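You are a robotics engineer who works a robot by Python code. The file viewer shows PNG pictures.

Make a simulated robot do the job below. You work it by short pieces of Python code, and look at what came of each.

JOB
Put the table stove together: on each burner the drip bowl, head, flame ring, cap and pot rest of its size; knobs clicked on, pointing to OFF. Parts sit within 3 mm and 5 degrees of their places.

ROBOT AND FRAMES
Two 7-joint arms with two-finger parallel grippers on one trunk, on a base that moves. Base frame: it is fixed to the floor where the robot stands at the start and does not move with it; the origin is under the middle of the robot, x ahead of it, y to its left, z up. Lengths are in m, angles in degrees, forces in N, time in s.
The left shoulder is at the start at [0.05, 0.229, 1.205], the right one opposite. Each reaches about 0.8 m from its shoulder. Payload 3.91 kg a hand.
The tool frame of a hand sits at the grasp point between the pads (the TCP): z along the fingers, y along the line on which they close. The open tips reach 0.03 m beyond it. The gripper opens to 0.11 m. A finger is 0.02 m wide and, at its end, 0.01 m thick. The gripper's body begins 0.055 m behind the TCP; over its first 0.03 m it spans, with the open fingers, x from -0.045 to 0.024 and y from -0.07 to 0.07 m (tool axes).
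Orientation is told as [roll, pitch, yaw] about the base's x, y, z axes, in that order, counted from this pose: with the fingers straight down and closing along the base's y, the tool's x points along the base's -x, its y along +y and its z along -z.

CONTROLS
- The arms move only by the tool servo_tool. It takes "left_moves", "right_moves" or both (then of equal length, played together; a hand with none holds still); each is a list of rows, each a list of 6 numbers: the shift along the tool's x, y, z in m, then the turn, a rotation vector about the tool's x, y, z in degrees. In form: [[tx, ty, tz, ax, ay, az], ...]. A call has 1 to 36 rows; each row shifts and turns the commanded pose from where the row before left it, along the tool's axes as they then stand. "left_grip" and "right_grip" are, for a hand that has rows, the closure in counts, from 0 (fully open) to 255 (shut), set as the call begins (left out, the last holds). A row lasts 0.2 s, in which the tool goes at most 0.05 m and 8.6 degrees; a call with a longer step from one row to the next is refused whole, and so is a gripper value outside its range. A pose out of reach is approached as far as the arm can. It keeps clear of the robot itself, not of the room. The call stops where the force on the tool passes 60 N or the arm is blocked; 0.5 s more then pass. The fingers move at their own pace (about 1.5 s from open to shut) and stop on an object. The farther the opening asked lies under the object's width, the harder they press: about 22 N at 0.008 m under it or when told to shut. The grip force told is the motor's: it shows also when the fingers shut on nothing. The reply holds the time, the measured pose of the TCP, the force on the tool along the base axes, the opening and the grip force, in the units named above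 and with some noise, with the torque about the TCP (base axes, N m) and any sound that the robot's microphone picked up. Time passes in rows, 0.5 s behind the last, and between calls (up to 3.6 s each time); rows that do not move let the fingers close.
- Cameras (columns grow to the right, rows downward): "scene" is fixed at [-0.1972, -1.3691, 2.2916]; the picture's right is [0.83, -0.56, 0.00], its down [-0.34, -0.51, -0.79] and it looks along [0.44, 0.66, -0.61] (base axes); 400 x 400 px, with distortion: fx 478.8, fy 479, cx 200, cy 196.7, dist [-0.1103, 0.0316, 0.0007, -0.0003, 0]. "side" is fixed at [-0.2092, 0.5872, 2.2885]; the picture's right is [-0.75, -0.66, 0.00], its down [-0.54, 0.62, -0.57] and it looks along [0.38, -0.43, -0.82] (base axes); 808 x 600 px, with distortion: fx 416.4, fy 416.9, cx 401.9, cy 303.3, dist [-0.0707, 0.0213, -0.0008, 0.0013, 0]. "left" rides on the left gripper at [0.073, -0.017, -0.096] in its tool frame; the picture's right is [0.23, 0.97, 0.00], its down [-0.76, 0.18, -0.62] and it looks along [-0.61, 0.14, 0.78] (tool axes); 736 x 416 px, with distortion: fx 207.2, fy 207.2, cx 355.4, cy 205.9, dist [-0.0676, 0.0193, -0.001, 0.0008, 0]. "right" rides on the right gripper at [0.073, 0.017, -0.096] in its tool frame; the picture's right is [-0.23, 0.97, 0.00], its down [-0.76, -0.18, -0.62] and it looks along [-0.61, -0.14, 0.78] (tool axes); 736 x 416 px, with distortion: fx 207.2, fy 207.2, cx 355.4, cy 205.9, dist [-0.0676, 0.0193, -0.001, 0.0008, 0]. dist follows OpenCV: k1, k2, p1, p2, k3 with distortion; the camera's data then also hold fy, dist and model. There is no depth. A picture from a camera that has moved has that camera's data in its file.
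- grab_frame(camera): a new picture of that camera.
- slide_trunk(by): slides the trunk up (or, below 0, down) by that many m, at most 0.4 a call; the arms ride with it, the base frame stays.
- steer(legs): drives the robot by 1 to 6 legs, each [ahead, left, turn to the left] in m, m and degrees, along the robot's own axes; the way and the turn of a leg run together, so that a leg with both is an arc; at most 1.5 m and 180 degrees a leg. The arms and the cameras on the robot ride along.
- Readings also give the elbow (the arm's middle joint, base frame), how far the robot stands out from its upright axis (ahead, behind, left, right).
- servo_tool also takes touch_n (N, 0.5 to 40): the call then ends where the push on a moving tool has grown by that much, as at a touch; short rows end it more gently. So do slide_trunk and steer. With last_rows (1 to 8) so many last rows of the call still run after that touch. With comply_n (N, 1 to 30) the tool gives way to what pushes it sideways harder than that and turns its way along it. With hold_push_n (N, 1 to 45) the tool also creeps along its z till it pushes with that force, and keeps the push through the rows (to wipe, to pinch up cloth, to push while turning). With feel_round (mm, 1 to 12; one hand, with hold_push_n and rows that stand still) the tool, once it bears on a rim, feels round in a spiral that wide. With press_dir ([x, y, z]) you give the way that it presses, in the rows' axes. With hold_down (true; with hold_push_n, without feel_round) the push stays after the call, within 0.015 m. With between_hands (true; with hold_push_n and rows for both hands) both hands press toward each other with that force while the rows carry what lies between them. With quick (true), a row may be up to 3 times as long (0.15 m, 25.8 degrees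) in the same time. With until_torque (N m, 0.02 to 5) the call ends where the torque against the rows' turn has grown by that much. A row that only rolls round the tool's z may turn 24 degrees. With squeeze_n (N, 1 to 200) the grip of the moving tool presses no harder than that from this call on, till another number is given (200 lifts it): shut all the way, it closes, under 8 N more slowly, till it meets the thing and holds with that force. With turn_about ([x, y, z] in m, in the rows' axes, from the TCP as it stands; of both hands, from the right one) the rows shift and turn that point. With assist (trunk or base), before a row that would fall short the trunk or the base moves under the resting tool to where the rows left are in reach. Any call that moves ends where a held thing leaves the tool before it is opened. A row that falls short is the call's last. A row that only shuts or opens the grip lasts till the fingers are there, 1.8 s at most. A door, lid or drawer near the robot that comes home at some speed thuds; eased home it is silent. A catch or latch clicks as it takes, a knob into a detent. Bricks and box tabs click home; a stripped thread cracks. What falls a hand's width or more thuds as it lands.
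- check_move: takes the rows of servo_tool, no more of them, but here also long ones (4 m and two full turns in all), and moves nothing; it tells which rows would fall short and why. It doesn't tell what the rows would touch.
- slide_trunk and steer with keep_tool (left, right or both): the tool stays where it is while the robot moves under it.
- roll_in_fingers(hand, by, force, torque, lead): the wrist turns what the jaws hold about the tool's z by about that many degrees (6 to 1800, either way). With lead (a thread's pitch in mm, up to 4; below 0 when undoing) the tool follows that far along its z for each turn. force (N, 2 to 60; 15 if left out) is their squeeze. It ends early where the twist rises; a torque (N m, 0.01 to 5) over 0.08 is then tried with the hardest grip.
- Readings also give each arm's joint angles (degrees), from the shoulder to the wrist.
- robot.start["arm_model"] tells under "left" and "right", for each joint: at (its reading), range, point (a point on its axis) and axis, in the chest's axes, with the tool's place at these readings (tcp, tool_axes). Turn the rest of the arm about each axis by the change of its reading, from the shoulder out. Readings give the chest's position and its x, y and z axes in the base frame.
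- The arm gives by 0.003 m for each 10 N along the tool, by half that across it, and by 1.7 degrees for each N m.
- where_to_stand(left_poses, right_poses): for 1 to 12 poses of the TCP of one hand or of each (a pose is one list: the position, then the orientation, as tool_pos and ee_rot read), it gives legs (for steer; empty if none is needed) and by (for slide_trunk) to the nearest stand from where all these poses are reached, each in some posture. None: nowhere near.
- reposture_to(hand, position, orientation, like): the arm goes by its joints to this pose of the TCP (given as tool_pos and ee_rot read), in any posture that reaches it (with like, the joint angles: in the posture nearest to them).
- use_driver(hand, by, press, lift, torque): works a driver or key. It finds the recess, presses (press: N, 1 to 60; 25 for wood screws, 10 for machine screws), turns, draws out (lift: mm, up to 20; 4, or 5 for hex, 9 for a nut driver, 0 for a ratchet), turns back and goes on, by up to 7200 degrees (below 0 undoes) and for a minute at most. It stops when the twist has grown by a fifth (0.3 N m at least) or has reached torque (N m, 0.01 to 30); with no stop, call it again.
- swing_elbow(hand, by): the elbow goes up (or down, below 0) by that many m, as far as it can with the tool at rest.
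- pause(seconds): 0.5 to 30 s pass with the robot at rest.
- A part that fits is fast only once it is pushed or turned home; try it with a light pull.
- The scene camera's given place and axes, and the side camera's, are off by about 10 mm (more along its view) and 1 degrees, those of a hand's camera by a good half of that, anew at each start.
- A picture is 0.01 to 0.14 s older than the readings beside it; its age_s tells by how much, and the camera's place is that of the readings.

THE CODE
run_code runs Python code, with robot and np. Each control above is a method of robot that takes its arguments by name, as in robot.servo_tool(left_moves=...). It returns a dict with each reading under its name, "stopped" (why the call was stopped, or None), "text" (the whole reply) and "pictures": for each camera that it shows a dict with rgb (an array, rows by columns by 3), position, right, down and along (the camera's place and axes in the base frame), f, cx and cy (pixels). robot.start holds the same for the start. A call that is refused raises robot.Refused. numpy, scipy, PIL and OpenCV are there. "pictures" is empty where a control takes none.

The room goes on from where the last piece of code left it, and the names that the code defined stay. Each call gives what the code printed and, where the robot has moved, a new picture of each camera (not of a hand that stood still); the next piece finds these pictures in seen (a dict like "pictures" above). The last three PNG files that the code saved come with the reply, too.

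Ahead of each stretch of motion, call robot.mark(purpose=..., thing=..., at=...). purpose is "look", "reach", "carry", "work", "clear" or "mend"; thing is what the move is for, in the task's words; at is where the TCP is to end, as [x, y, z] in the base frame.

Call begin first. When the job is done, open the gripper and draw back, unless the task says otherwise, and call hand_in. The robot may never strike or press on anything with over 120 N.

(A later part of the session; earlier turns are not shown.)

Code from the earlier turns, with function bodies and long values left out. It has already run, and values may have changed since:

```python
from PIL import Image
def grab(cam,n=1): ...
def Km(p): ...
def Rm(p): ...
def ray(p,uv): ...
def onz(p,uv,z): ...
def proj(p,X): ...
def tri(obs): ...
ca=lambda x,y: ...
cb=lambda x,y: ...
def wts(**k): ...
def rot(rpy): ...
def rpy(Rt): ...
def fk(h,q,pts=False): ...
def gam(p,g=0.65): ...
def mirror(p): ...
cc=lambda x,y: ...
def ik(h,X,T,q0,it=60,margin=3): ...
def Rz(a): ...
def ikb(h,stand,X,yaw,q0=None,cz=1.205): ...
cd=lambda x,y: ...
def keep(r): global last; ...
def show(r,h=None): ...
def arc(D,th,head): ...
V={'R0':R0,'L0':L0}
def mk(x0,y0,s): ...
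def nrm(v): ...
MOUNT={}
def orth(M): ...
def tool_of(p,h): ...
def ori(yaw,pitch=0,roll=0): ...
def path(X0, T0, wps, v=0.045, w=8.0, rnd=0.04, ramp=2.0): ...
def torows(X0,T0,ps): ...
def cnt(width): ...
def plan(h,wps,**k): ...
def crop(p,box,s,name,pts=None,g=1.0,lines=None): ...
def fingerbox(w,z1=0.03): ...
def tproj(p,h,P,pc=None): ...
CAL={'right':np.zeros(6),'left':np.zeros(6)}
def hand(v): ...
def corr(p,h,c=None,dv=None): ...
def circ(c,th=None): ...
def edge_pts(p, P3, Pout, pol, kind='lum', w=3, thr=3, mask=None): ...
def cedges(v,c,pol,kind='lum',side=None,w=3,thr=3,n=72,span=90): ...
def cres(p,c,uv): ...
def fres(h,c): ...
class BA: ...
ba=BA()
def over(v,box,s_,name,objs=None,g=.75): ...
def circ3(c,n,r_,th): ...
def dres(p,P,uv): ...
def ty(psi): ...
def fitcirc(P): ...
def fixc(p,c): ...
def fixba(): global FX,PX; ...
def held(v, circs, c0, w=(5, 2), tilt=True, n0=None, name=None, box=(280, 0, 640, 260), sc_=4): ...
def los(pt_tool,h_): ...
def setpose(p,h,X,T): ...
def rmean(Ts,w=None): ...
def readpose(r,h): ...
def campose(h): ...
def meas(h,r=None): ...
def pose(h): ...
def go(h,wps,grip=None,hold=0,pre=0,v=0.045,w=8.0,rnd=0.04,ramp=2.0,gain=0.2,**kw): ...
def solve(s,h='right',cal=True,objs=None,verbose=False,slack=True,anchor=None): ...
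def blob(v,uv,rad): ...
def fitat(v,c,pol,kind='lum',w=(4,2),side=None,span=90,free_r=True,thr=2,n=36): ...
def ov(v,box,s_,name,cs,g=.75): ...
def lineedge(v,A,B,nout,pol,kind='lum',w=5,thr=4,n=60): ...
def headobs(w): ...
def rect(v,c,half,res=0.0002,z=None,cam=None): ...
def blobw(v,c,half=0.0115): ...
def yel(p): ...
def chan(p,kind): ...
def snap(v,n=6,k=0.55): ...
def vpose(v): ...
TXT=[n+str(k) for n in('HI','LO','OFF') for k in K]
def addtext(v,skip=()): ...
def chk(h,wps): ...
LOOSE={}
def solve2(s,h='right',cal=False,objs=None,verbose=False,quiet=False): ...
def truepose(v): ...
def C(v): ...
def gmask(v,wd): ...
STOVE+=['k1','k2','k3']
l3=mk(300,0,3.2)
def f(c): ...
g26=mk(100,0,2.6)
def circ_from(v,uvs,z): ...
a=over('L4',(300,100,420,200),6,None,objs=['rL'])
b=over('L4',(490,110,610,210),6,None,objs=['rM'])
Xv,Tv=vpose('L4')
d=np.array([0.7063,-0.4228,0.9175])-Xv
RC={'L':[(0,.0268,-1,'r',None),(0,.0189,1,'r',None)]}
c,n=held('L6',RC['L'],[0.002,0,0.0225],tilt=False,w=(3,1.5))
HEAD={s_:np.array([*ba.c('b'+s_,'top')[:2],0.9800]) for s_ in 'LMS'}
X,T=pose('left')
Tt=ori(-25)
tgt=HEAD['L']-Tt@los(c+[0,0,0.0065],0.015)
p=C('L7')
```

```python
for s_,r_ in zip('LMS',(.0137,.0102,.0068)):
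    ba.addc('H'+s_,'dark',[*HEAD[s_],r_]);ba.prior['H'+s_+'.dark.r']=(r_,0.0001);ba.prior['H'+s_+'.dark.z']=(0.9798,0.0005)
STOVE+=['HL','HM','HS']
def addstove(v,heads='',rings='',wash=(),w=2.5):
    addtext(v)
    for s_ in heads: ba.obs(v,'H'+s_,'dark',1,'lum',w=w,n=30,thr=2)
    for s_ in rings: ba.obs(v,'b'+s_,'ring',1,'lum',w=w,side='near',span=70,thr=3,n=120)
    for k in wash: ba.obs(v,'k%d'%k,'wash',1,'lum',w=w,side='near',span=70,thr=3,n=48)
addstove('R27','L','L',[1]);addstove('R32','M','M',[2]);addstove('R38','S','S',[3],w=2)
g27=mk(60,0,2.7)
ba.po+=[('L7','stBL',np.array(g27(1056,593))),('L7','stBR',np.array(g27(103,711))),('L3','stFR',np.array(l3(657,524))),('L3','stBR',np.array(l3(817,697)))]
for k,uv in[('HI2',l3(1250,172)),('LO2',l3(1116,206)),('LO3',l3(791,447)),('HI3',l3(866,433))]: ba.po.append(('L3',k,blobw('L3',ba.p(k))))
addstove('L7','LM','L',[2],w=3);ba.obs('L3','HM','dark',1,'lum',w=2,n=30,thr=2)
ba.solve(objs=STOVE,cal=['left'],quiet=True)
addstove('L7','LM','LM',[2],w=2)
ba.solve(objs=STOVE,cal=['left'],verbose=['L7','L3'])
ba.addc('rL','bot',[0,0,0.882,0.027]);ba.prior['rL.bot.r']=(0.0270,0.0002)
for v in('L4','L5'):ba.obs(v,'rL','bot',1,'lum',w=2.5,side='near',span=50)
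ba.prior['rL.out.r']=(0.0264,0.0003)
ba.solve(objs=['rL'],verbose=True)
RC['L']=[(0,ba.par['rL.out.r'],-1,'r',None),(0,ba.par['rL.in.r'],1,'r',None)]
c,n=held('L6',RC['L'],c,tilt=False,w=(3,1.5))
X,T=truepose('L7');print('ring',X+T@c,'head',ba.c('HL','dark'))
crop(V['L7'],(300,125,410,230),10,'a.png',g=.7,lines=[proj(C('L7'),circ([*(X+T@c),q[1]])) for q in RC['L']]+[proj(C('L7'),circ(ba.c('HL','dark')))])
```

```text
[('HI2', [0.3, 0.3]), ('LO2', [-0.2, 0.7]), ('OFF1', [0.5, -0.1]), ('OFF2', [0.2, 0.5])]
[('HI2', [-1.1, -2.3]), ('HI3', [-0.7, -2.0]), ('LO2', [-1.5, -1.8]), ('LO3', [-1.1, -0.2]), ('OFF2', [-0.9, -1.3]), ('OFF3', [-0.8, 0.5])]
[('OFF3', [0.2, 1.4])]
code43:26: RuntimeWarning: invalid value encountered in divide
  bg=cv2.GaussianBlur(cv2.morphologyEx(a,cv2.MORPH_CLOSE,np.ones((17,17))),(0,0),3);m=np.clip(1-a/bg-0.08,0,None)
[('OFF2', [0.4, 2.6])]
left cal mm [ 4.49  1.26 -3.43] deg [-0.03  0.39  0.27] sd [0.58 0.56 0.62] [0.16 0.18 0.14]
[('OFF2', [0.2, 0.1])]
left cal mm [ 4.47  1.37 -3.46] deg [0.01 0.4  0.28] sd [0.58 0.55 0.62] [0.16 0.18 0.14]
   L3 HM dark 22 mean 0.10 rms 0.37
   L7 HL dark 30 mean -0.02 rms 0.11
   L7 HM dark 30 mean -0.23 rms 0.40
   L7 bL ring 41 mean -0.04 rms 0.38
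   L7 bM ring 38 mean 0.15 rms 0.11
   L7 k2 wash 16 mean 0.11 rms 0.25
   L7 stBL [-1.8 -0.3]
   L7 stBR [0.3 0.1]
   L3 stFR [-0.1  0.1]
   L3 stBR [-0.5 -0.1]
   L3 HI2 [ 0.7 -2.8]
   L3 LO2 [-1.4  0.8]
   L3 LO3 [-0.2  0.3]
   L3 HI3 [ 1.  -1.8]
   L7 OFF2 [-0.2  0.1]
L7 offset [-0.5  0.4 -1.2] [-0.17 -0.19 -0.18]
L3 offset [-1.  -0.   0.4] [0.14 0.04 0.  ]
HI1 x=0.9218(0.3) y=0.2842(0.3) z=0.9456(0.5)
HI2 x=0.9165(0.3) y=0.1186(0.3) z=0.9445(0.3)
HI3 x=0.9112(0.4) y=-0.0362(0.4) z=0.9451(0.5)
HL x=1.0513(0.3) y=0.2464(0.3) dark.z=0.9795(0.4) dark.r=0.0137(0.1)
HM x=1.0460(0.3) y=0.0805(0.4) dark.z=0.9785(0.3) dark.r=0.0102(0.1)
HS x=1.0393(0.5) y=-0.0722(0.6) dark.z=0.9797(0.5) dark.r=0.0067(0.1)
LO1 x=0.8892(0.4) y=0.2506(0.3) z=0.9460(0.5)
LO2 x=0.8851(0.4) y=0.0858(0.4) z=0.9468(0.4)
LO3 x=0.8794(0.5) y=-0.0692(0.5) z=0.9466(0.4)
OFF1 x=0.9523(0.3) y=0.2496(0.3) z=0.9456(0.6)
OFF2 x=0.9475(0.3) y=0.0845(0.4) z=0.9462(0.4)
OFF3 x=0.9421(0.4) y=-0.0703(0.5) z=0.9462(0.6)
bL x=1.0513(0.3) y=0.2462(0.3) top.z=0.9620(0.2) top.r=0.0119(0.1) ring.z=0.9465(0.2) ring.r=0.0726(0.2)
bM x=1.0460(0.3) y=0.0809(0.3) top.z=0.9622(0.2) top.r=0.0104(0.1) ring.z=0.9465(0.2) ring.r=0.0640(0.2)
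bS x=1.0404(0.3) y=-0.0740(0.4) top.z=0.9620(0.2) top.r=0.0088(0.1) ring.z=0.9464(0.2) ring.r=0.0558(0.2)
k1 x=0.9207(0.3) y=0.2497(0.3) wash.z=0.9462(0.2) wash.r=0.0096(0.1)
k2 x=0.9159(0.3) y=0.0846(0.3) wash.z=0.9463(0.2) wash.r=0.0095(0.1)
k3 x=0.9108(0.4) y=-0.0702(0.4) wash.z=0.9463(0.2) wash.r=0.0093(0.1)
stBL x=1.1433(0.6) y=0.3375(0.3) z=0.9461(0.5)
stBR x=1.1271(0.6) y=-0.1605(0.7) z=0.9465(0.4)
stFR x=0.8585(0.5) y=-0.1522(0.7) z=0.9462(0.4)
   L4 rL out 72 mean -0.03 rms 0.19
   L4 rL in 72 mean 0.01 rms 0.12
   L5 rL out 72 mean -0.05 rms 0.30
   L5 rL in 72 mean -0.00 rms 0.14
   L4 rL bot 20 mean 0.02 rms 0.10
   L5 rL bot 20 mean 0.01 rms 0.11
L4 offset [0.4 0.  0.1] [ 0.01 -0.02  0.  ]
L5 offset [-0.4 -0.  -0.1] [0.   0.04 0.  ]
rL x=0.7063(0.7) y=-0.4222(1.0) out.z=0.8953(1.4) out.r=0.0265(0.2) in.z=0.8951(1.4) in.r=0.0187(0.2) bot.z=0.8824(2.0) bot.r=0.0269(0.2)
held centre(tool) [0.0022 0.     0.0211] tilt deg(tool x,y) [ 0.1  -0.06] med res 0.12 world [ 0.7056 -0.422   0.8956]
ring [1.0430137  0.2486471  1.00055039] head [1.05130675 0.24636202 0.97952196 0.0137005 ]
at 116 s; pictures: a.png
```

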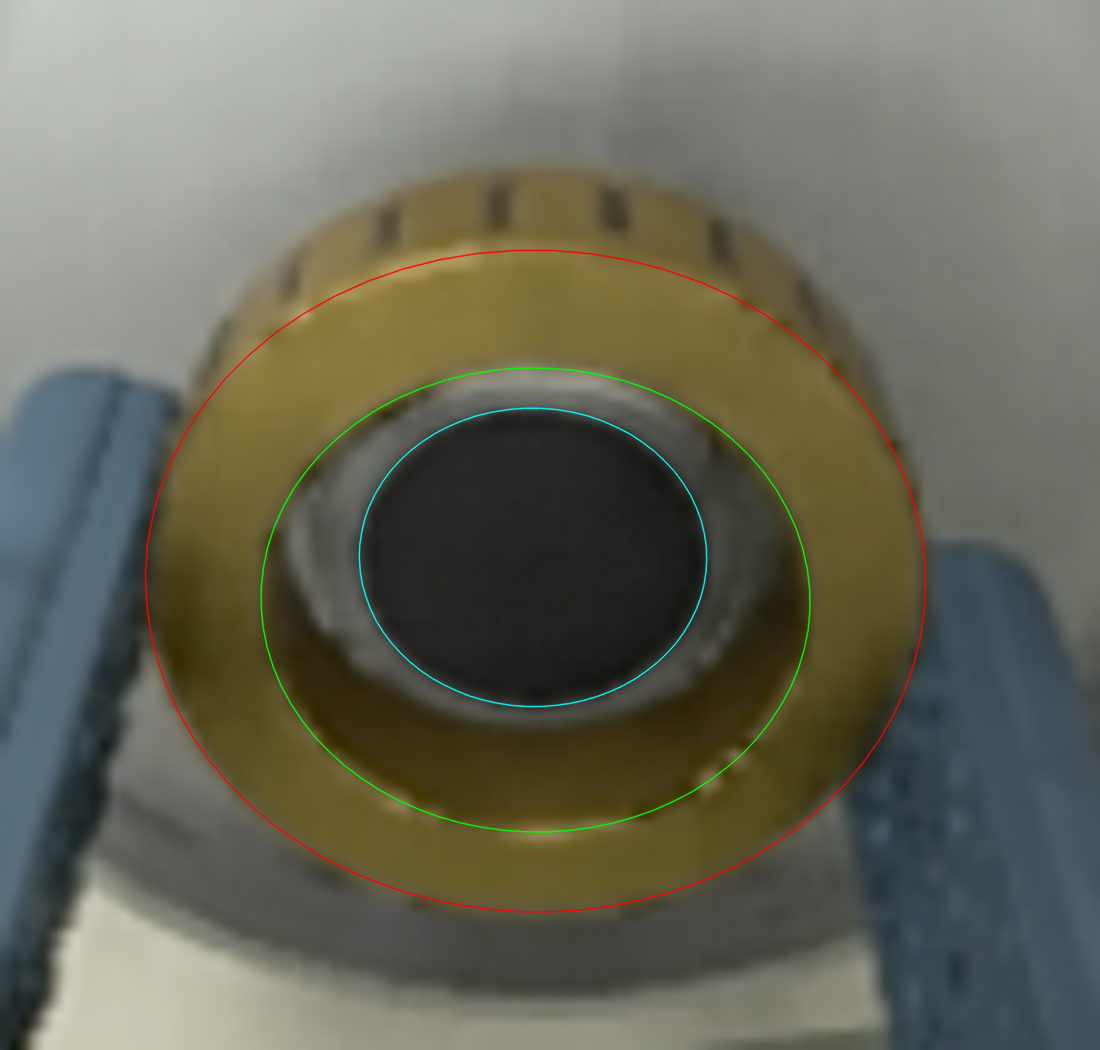

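```python
ba.po=[a for a in ba.po if not(a[0]=='L3' and a[1] in TXT)]
X,T=pose('left');g=X[:2]+[0.0077,-0.0020]
go('left',[([*g,X[2]-0.003],T),([*g,X[2]-0.020],T)],v=0.004,ramp=0,rnd=0.001,touch_n=5)
snap('L8',8);LOOSE['L8']=[0.002,0.005];ba.DD['L8']=ba.DD['L7'].copy()
addstove('L8','LM','LM',[2],w=3);ba.solve(objs=STOVE,verbose=['L8'],quiet=True)
X,T=truepose('L8');c=np.array([0.0016,0,0.022]);print('ring',X+T@c,'head',ba.c('HL','dark'))
crop(V['L8'],(300,125,410,230),10,'a.png',g=.7,lines=[proj(C('L8'),circ([*(X+T@c),q[1]*1.007])) for q in RC['L']]+[proj(C('L8'),circ(ba.c('HL','dark')))])
```

```text
t117.7 7rows cmd [1.0518 0.2453 1.0099] [ -0.   0. -25.] meas-cmd [ 2.4 -0.4 -0. ] [0.  0.1 0.1] F [0.6, 0.9, -0.9] M [-0.02, -0.03, 0.05] w 0.0519 gf 21.9 
    q [100.8, 93.4, -99.5, 24.0, 88.6, -90.0, -26.3] chest [0.234, 0.063, 1.2032]
    ["stopped in row 7 (left hand): the force on the tool changed by as much as was asked; the commanded pose now lies on the row's line, as far along as the tool got"]
[('OFF2', [0.5, 1.4])]
   L8 HL dark 30 mean -0.10 rms 0.20
   L8 HM dark 30 mean -0.21 rms 0.40
   L8 bL ring 39 mean -0.07 rms 0.82
   L8 bM ring 40 mean 0.18 rms 0.14
   L8 k2 wash 7 mean 0.03 rms 0.23
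   L8 OFF2 [-0.2 -0. ]
L8 offset [-1.1  0.  -1.2] [ 0.12 -0.06 -0.2 ]
ring [1.05060542 0.24583809 0.9867417 ] head [1.05111635 0.24626517 0.9792603  0.01372772]
at 118 s; pictures: scene, left, side, a.png
```

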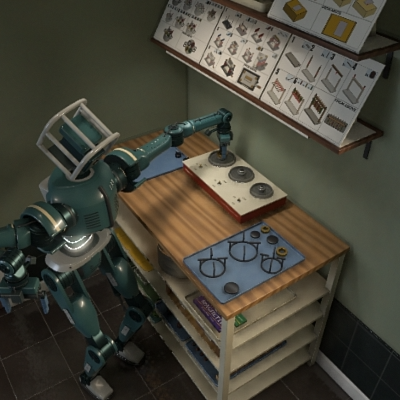

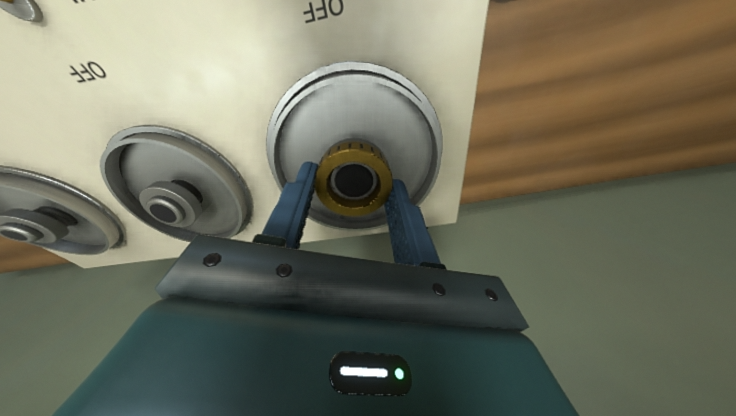

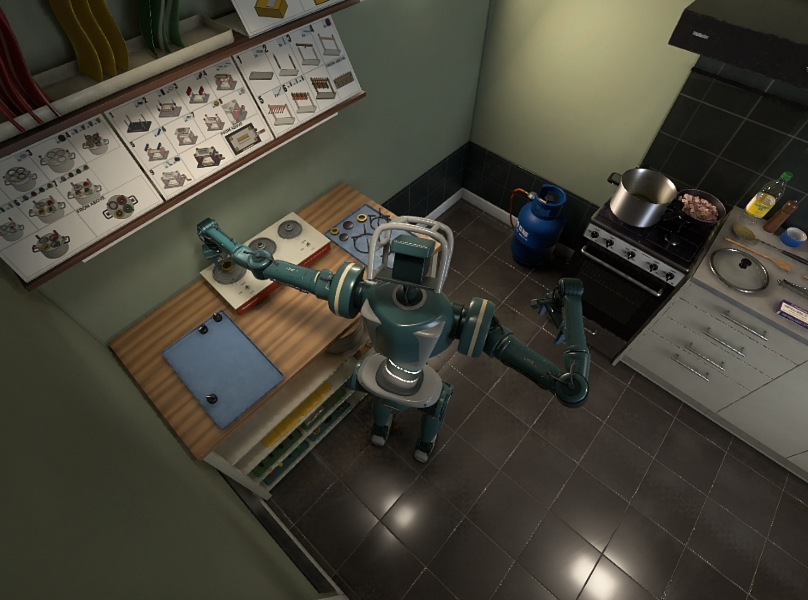

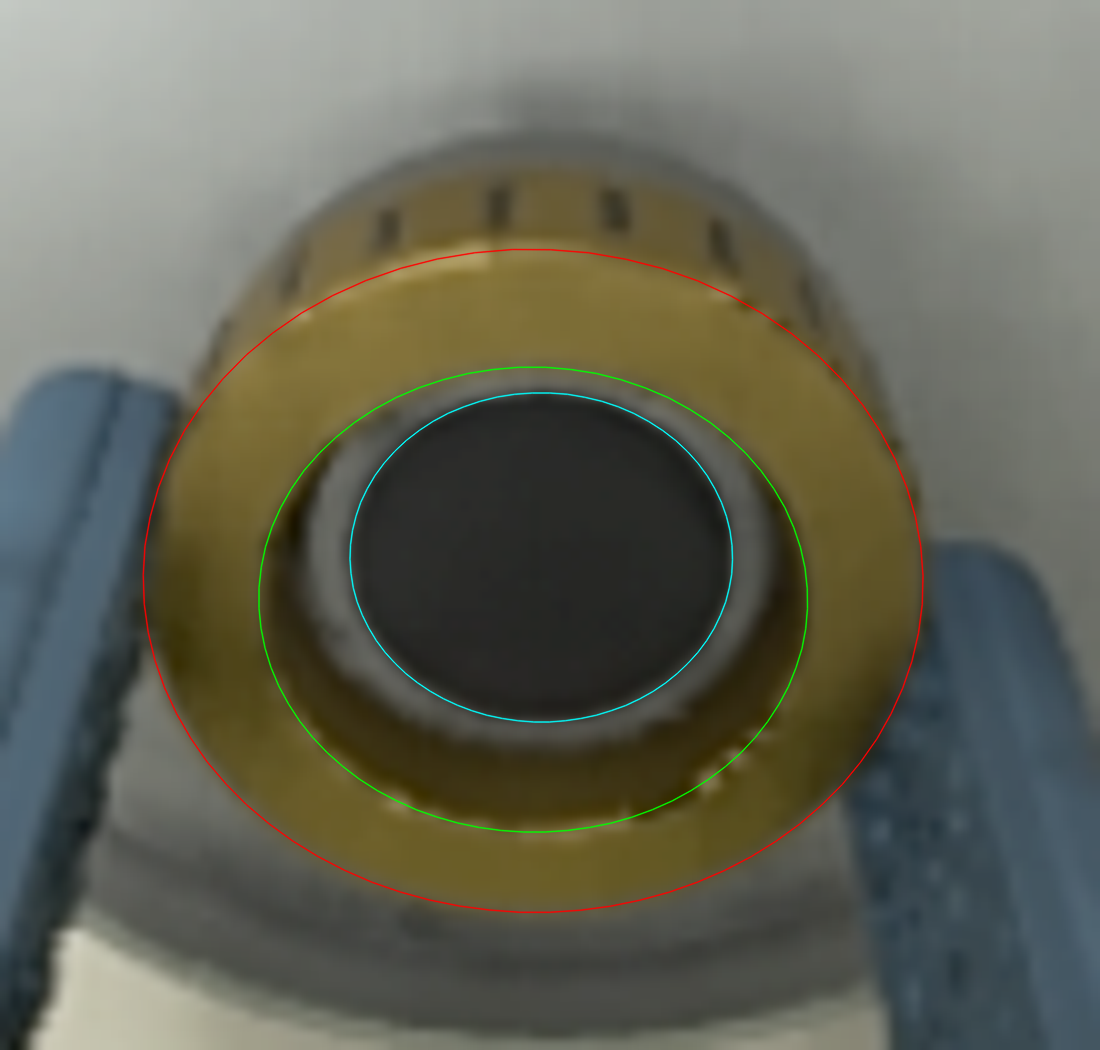

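```python
X,T=pose('left')
robot.mark(purpose='clear',thing='large flame ring',at=list(X+[-0.005,0,0.05]))
go('left',[(X+[0,0,0.025],T),(X+[-0.005,0,0.05],T)],grip=cnt(0.066),pre=2,ramp=1.5)
snap('L9',8)
crop(V['L9'],(60,0,600,280),2.6,'a.png',g=.8)
crop(V['L4'],(400,110,600,250),7,'b.png',g=.6);crop(V['L5'],(420,130,680,310),5.5,'c.png',g=.6)
```

```text
t119.4 5rows cmd [1.0471 0.2451 1.0598] [ -0.   0. -25.] meas-cmd [ 1.2 -0.8 -0.7] [-0.1  0.1  0.1] F [0.3, -0.1, -0.4] M [0.03, 0.01, 0.01] w 0.0658 gf 0.1 
    q [105.4, 94.0, -81.3, 27.4, 68.0, -99.9, -25.6] chest [0.2341, 0.063, 1.2033]
at 119 s; pictures: scene, left, side, a.png, b.png, c.png
```

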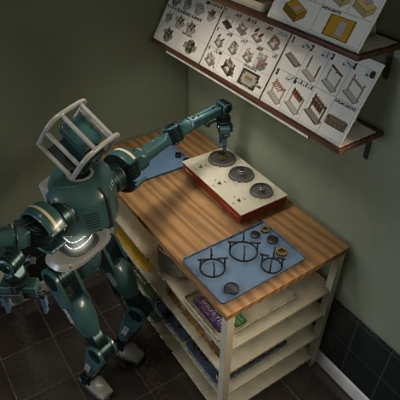

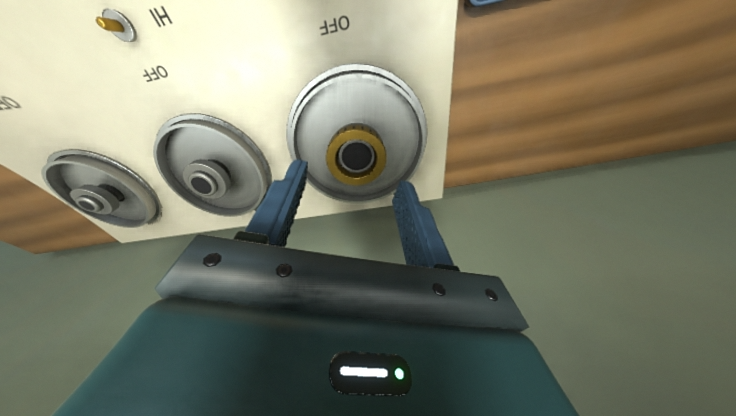

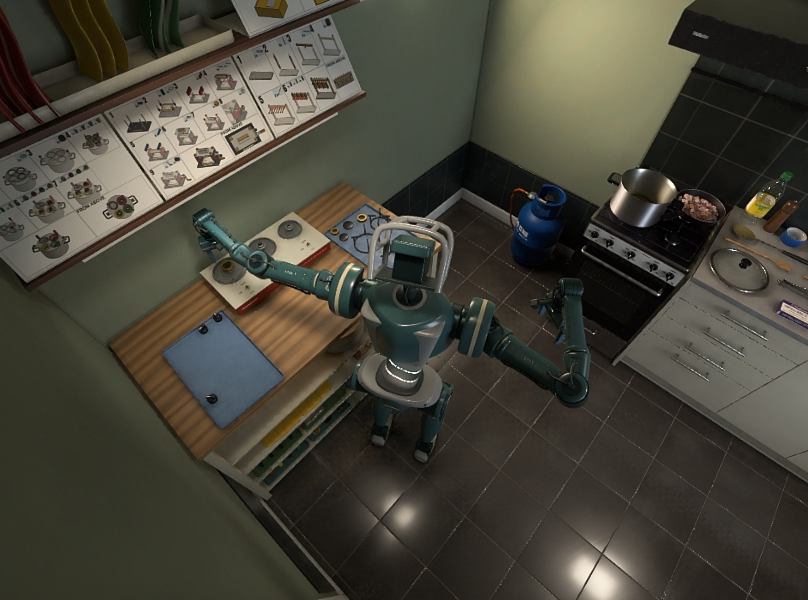

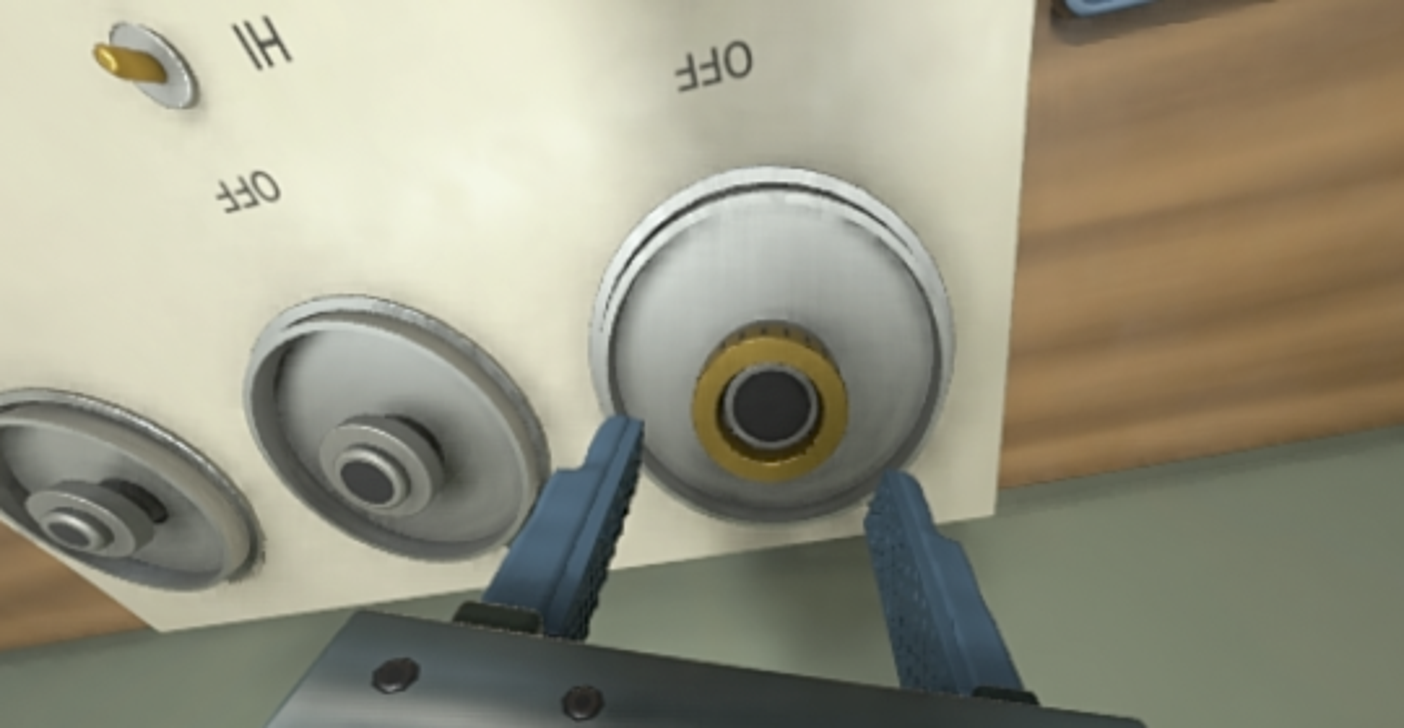

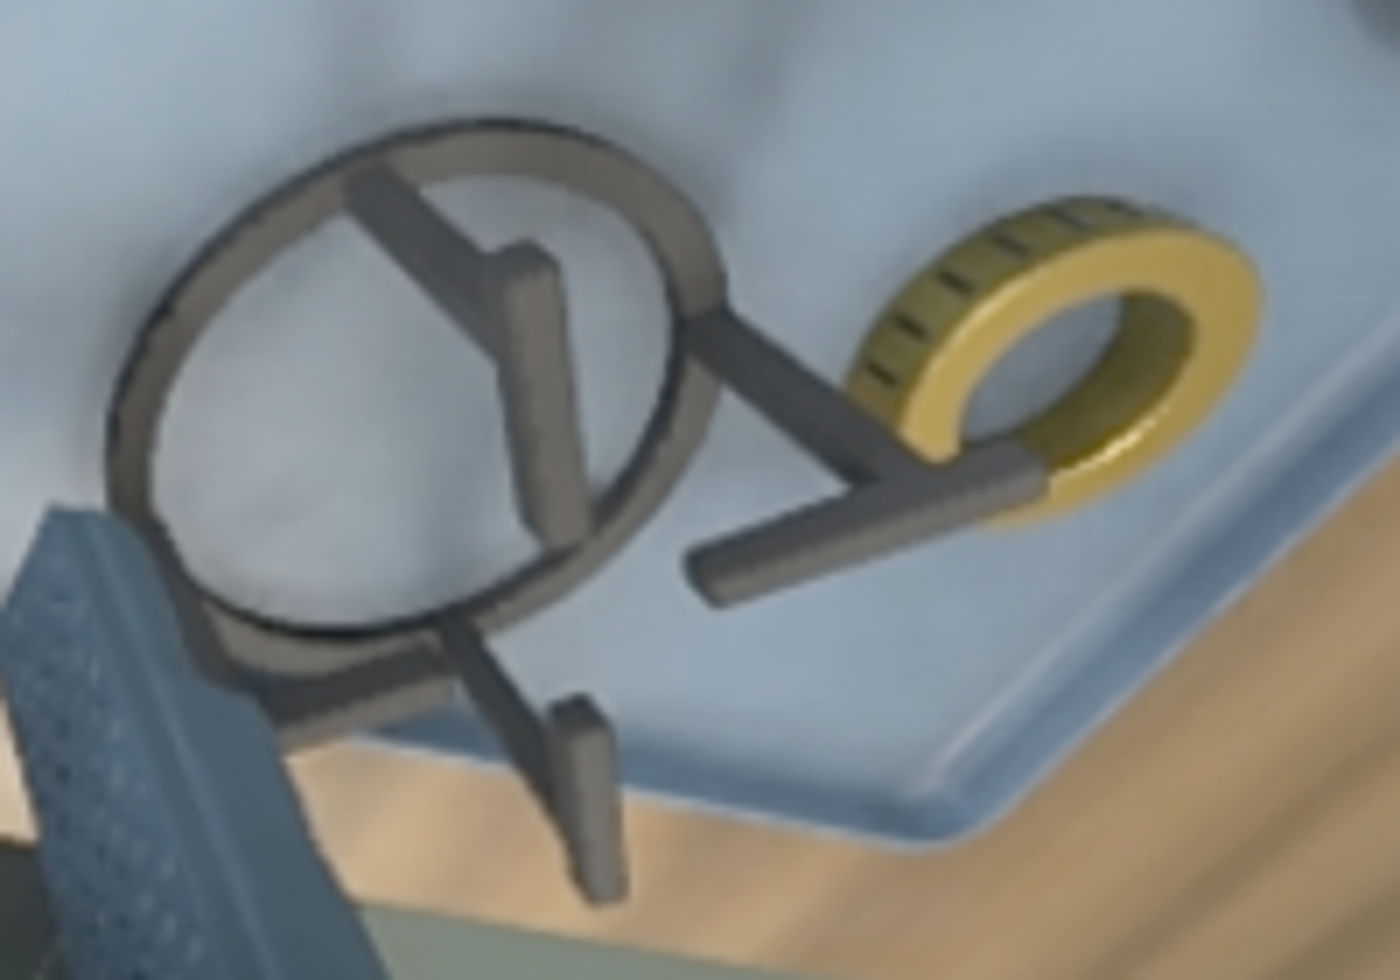

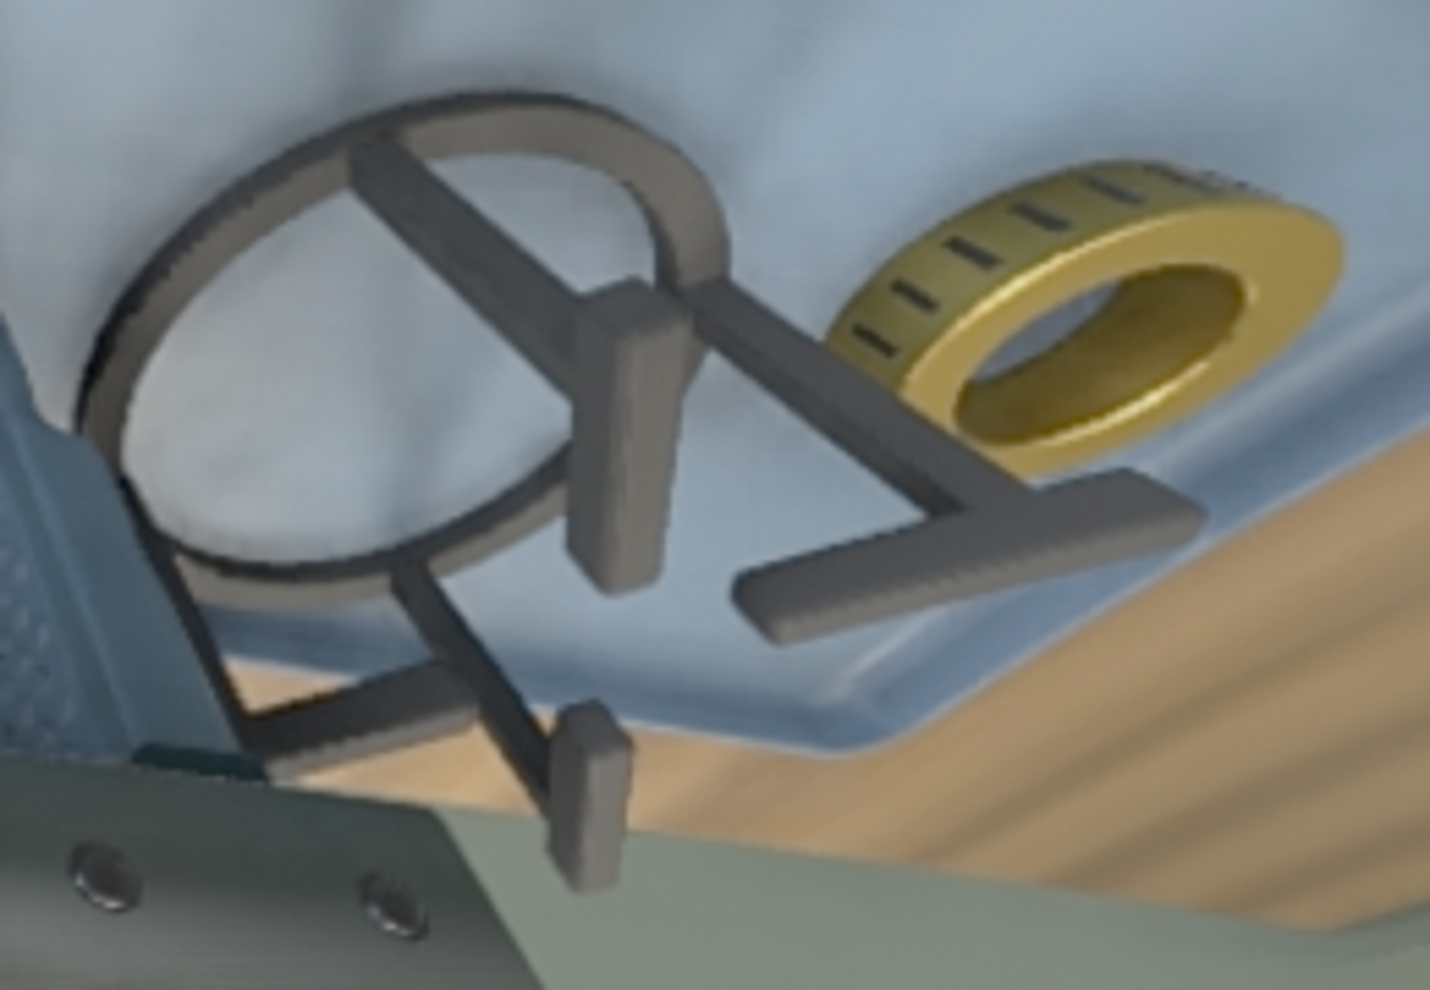

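```python
a4=mk(400,110,7);a5=mk(420,130,5.5)
for k,(u4,u5) in {'A_out':((1040,482),(1185,515)),'A_in':((715,588),(780,625)),'B_out':((535,280),(655,328)),'B_in':((568,541),(632,588)),'C_in':((593,735),(608,748)),'C_out':((608,900),(597,888))}.items():
    print(k,tri([(C('L4'),a4(*u4)),(C('L5'),a5(*u5))]))
print('restS ring outer',circ_from('L4',[a4(120,450),a4(250,230),a4(480,135),a4(650,180),a4(718,280),a4(690,460),a4(560,600),a4(340,672)],0.8845))
print('restS ring inner',circ_from('L4',[a4(152,450),a4(270,265),a4(480,172),a4(620,220),a4(680,330),a4(640,480),a4(540,580),a4(340,640)],0.8845))
ba.par['rM.x'],ba.par['rM.y']=0.8984,-0.3848
ba.par.update({'rM.out.r':.0229,'rM.in.r':.0151,'rM.out.z':.8945,'rM.in.z':.8945})
print(circ_from('L5',[a5(905,395),a5(1010,290),a5(1210,205),a5(1340,250),a5(1250,365),a5(1080,462)],0.8945),circ_from('L4',[a4(905,440),a4(990,320),a4(1160,230),a4(1260,290),a4(1200,430),a4(1060,515)],0.8945))
Tg=ori(-22,-21);mid=np.array([0.8984,-0.3848,0.889]);Xg=mid-Tg@[0,0,0.0275];print(Xg)
Tp=ori(-15,-21);Xp=np.array([1.046,0.0805,0.981])-Tp@[0,0,0.0275]
print(chk('left',[([0.93,-0.1,1.06],ori(-22,-10)),(Xg+[-.01,.005,.06],Tg),(Xg,Tg),(Xg+[-0.01,0.01,.1],Tg),(Xp+[0,0,.06],Tp),(Xp,Tp)]))
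```

```text
A_out (array([ 0.85948463, -0.38600829,  0.93469788]), [array([ 0.3, -0.3]), array([-0.7,  0.4])])
A_in (array([ 0.82848967, -0.40702594,  0.93703872]), [array([ 0.1, -0.1]), array([-0.1,  0.1])])
B_out (array([ 0.78620685, -0.37849871,  0.93590356]), [array([ 0.2, -0.2]), array([-0.3,  0.3])])
B_in (array([ 0.80645637, -0.40509974,  0.93769215]), [array([-0.,  0.]), array([ 0., -0.])])
C_in (array([ 0.82982397, -0.43202121,  0.93479285]), [array([-0.,  0.]), array([ 0., -0.])])
C_out (array([ 0.84747382, -0.45639008,  0.93784192]), [array([ 0., -0.]), array([-0.1,  0. ])])
restS ring outer [np.float64(0.8180699638988451), np.float64(-0.4185063813087616), 0.8845, np.float64(0.04460459525867409)]
restS ring inner [np.float64(0.8176821031547036), np.float64(-0.41821364156451823), 0.8845, np.float64(0.03875127503998038)]
[np.float64(0.9004319262704964), np.float64(-0.38468673064423653), 0.8945, np.float64(0.022604968904523046)] [np.float64(0.902254645045242), np.float64(-0.3851109305800411), 0.8945, np.float64(0.022897539113856988)]
[ 0.88926249 -0.38110821  0.91467346]
every row is in reach
at 119 s; pictures: scene, side
```

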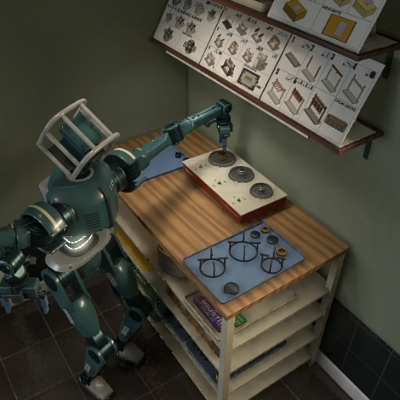

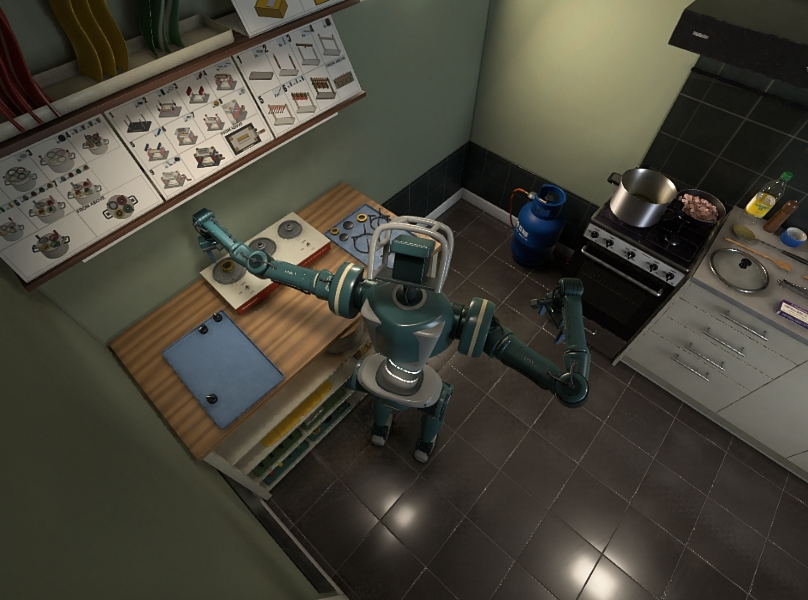

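```python
import inspect
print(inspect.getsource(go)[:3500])
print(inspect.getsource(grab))
snap('L10',8)
sd=grab('side',6); sc=grab('scene',6)
crop(V['L10'],(0,0,736,416),2,'a.png',g=.75)
crop(sd,(250,120,620,400),3.5,'b.png',g=.75)
crop(sc,(150,50,400,300),4,'c.png',g=.75)
```

```text
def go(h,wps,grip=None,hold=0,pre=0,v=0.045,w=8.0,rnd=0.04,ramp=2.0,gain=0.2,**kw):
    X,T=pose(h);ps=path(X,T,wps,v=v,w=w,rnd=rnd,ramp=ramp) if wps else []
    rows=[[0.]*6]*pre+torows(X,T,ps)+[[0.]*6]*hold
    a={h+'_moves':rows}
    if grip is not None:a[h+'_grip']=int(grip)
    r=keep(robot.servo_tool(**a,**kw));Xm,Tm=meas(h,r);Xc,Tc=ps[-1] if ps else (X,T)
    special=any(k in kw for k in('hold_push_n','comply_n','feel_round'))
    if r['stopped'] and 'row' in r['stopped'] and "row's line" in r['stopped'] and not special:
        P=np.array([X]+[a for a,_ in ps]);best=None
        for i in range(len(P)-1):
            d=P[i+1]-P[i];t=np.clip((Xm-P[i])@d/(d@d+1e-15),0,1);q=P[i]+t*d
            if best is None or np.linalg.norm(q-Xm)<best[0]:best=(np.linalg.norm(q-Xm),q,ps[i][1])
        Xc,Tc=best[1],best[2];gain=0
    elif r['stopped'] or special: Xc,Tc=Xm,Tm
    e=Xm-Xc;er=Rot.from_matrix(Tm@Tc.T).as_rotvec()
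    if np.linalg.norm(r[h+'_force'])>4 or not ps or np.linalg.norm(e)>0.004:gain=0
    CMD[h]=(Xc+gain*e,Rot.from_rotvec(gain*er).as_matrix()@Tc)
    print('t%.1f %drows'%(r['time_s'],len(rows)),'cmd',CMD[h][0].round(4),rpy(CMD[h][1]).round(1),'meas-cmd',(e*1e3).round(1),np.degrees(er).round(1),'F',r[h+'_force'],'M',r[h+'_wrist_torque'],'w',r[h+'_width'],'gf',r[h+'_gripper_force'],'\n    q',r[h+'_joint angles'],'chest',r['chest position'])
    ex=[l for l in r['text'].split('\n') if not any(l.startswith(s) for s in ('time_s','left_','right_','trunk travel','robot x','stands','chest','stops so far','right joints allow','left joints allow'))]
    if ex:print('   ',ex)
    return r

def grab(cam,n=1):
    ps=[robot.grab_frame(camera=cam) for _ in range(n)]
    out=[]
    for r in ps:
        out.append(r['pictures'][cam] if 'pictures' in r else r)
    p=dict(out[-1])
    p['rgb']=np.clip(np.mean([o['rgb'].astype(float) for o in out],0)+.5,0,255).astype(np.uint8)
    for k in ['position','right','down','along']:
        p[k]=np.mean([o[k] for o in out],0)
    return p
at 119 s; pictures: a.png, b.png, c.png
```

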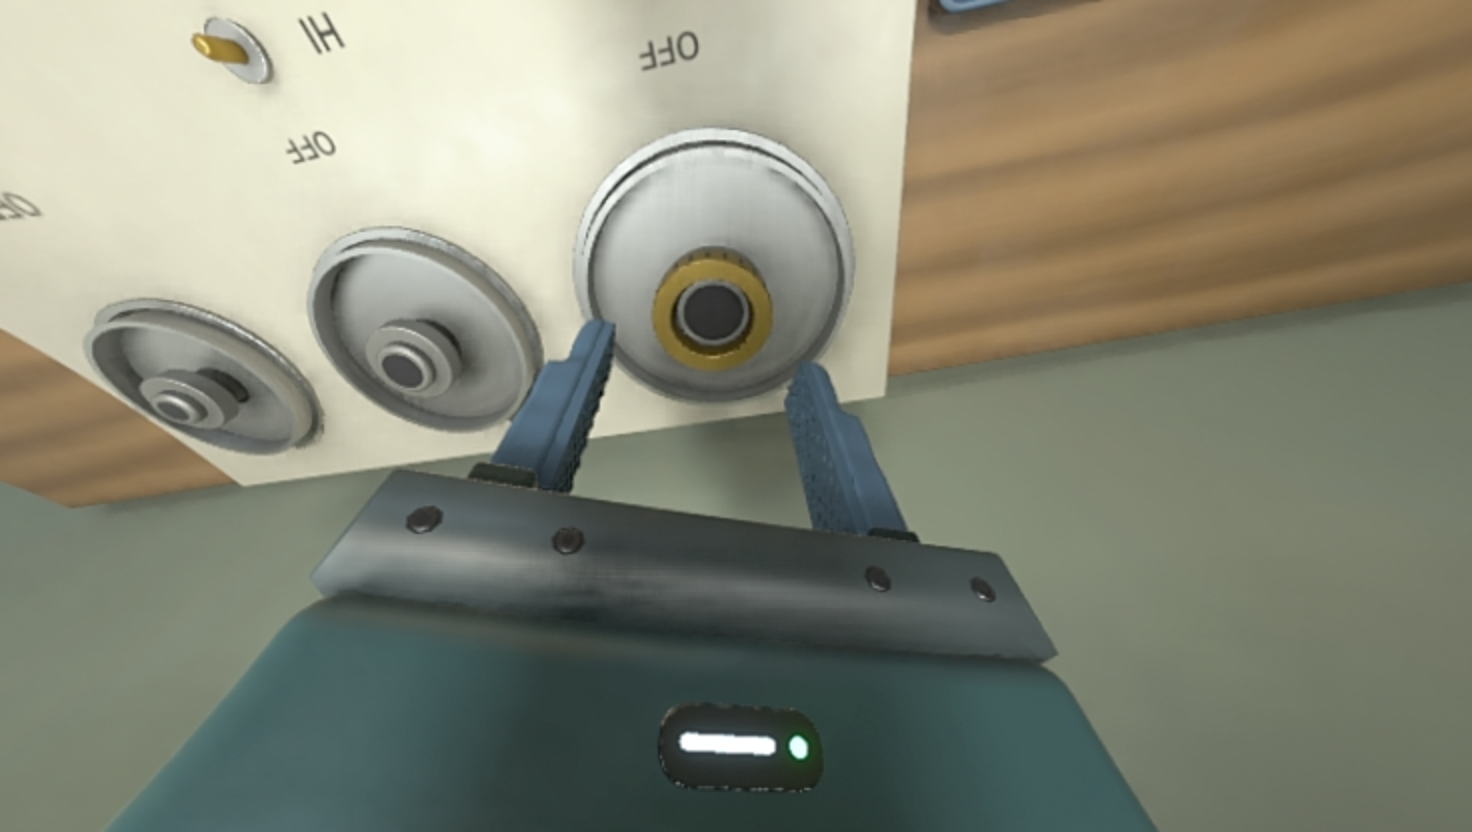

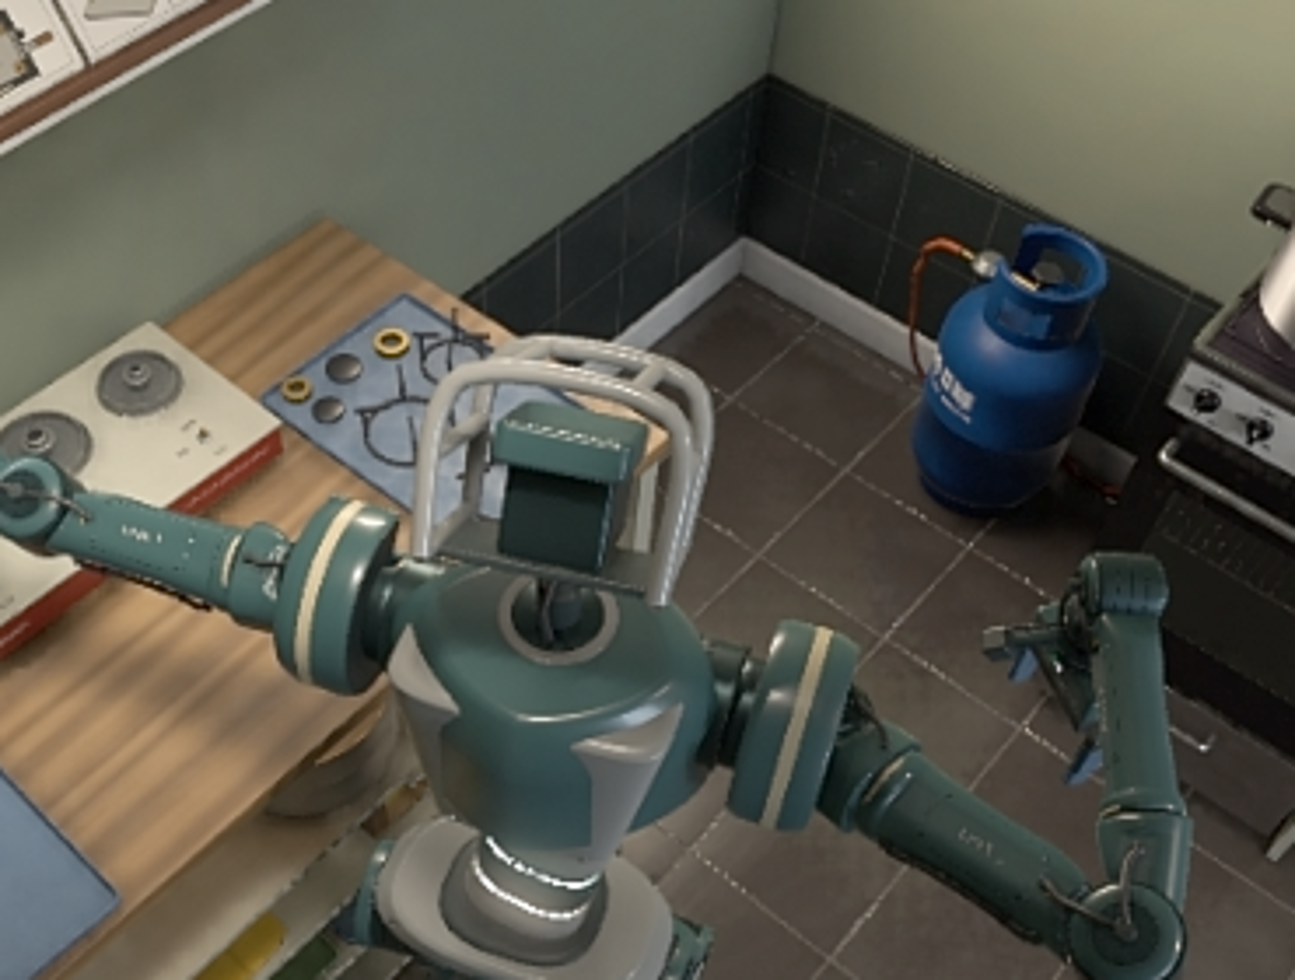

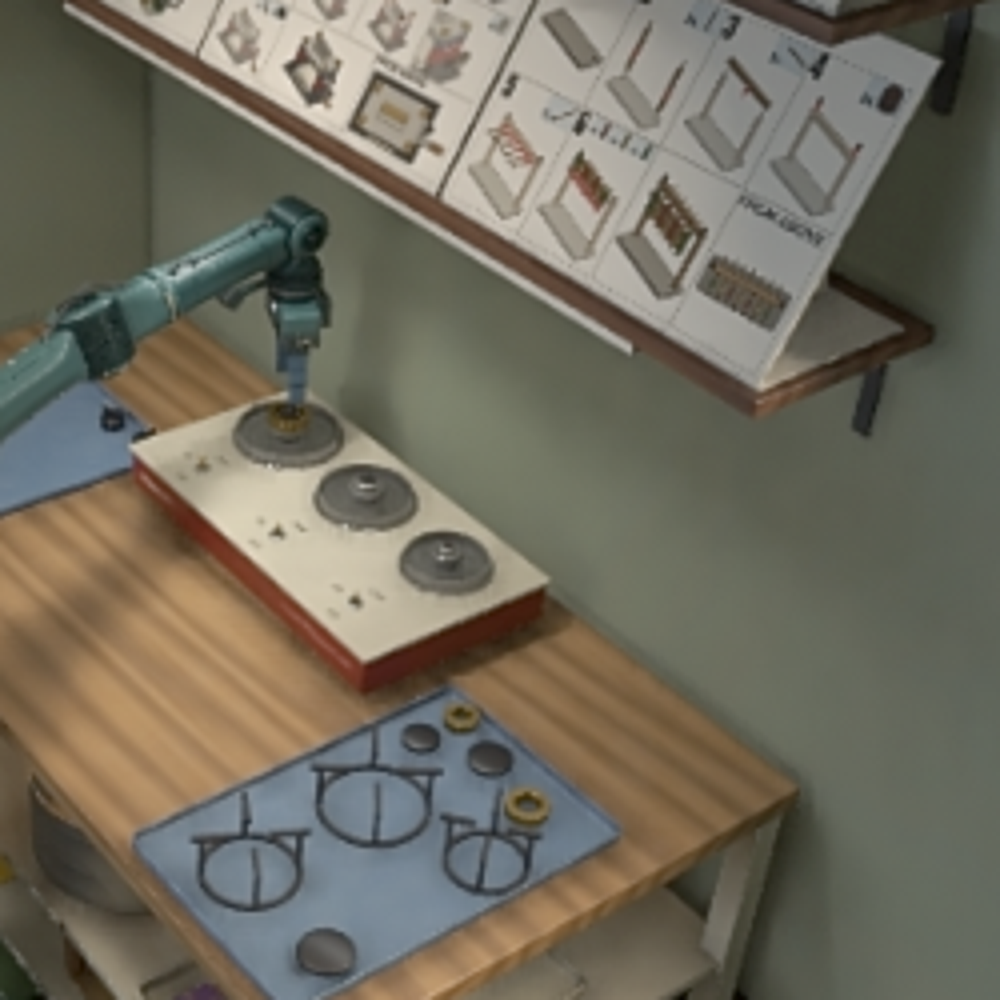

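```python
def bestviews(X,n=8):
    out=[]
    for v in V:
        if v[0] not in 'LR':continue
        p=C(v);c=(np.array(X)-p['position'])@Rm(p)
        if c[2]<0.03 or abs(c[0]/c[2])>1.9 or abs(c[1]/c[2])>1.1:continue
        u=proj(p,X)
        if 10<u[0]<726 and 10<u[1]<406:
            d=np.array(X)-p['position']
            out.append((round(np.linalg.norm(d),3),v,u.round(0),round(np.degrees(np.arcsin(-d[2]/np.linalg.norm(d))))))
    out.sort(key=lambda t:t[0]);return out[:n]
for nm,X in [('capL',(0.603,-0.4244,0.89)),('capM',(0.9135,-0.306,0.89)),('capS',(0.874,-0.2395,0.89)),('restL',(0.772,-0.286,0.91)),('restM',(0.608,-0.291,0.91))]:
    print(nm);
    for b in bestviews(X,10):print('  ',b)
```

```text
capL
   (np.float64(0.171), 'L5', array([203., 156.]), 47)
   (np.float64(0.171), 'L6', array([202., 156.]), 47)
   (np.float64(0.219), 'L4', array([242., 133.]), 57)
   (np.float64(0.54), 'L3', array([342., 180.]), 59)
   (np.float64(0.577), 'R0', array([266., 212.]), 44)
   (np.float64(0.624), 'R20', array([246., 330.]), 18)
   (np.float64(0.639), 'R19', array([256., 316.]), 21)
   (np.float64(0.643), 'R21', array([258., 306.]), 23)
   (np.float64(0.719), 'R15', array([217., 336.]), 15)
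   (np.float64(0.731), 'R14', array([228., 323.]), 18)
capM
   (np.float64(0.292), 'L4', array([647.,  75.]), 39)
   (np.float64(0.366), 'R37', array([182., 209.]), 28)
   (np.float64(0.376), 'R20', array([352., 285.]), 30)
   (np.float64(0.376), 'R36', array([193., 198.]), 31)
   (np.float64(0.396), 'R38', array([204., 184.]), 35)
   (np.float64(0.401), 'R19', array([357., 270.]), 34)
   (np.float64(0.412), 'R21', array([357., 257.]), 37)
   (np.float64(0.497), 'R15', array([328., 317.]), 23)
   (np.float64(0.508), 'R31', array([218., 294.]), 23)
   (np.float64(0.515), 'R30', array([223., 286.]), 25)
capS
   (np.float64(0.322), 'R37', array([137., 168.]), 32)
   (np.float64(0.333), 'R36', array([153., 157.]), 35)
   (np.float64(0.339), 'R20', array([314., 268.]), 34)
   (np.float64(0.354), 'R38', array([171., 143.]), 40)
   (np.float64(0.364), 'R19', array([324., 253.]), 38)
   (np.float64(0.376), 'R21', array([325., 240.]), 42)
   (np.float64(0.447), 'R15', array([303., 302.]), 25)
   (np.float64(0.46), 'R31', array([193., 271.]), 26)
   (np.float64(0.468), 'R30', array([200., 263.]), 28)
   (np.float64(0.469), 'R14', array([311., 287.]), 29)
restL
   (np.float64(0.402), 'R36', array([ 10., 161.]), 25)
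   (np.float64(0.415), 'R20', array([271., 303.]), 24)
   (np.float64(0.417), 'R38', array([ 52., 145.]), 30)
   (np.float64(0.434), 'R19', array([283., 286.]), 28)
   (np.float64(0.442), 'R21', array([285., 273.]), 31)
   (np.float64(0.516), 'R15', array([257., 323.]), 19)
   (np.float64(0.532), 'R31', array([124., 282.]), 20)
   (np.float64(0.533), 'R14', array([268., 307.]), 23)
   (np.float64(0.534), 'R16', array([271., 295.]), 26)
   (np.float64(0.538), 'R30', array([135., 272.]), 22)
restM
   (np.float64(0.476), 'L3', array([376., 143.]), 68)
   (np.float64(0.507), 'R0', array([314., 210.]), 49)
   (np.float64(0.532), 'R20', array([201., 314.]), 19)
   (np.float64(0.545), 'R19', array([217., 299.]), 22)
   (np.float64(0.551), 'R21', array([221., 286.]), 25)
   (np.float64(0.609), 'R15', array([185., 323.]), 16)
   (np.float64(0.621), 'R14', array([201., 307.]), 20)
   (np.float64(0.622), 'R16', array([205., 296.]), 22)
   (np.float64(0.647), 'R32', array([ 35., 235.]), 21)
   (np.float64(0.679), 'L0', array([154., 155.]), 41)
at 119 s; pictures: none, as the robot has not moved
```

```python
crop(V['L5'],(150,105,260,205),9,'a.png',g=.6)
crop(V['L4'],(200,90,290,175),10,'b.png',g=.6)
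crop(V['L4'],(0,0,736,416),2,'c.png',g=.7)
```

```text
at 119 s; pictures: a.png, b.png, c.png
```

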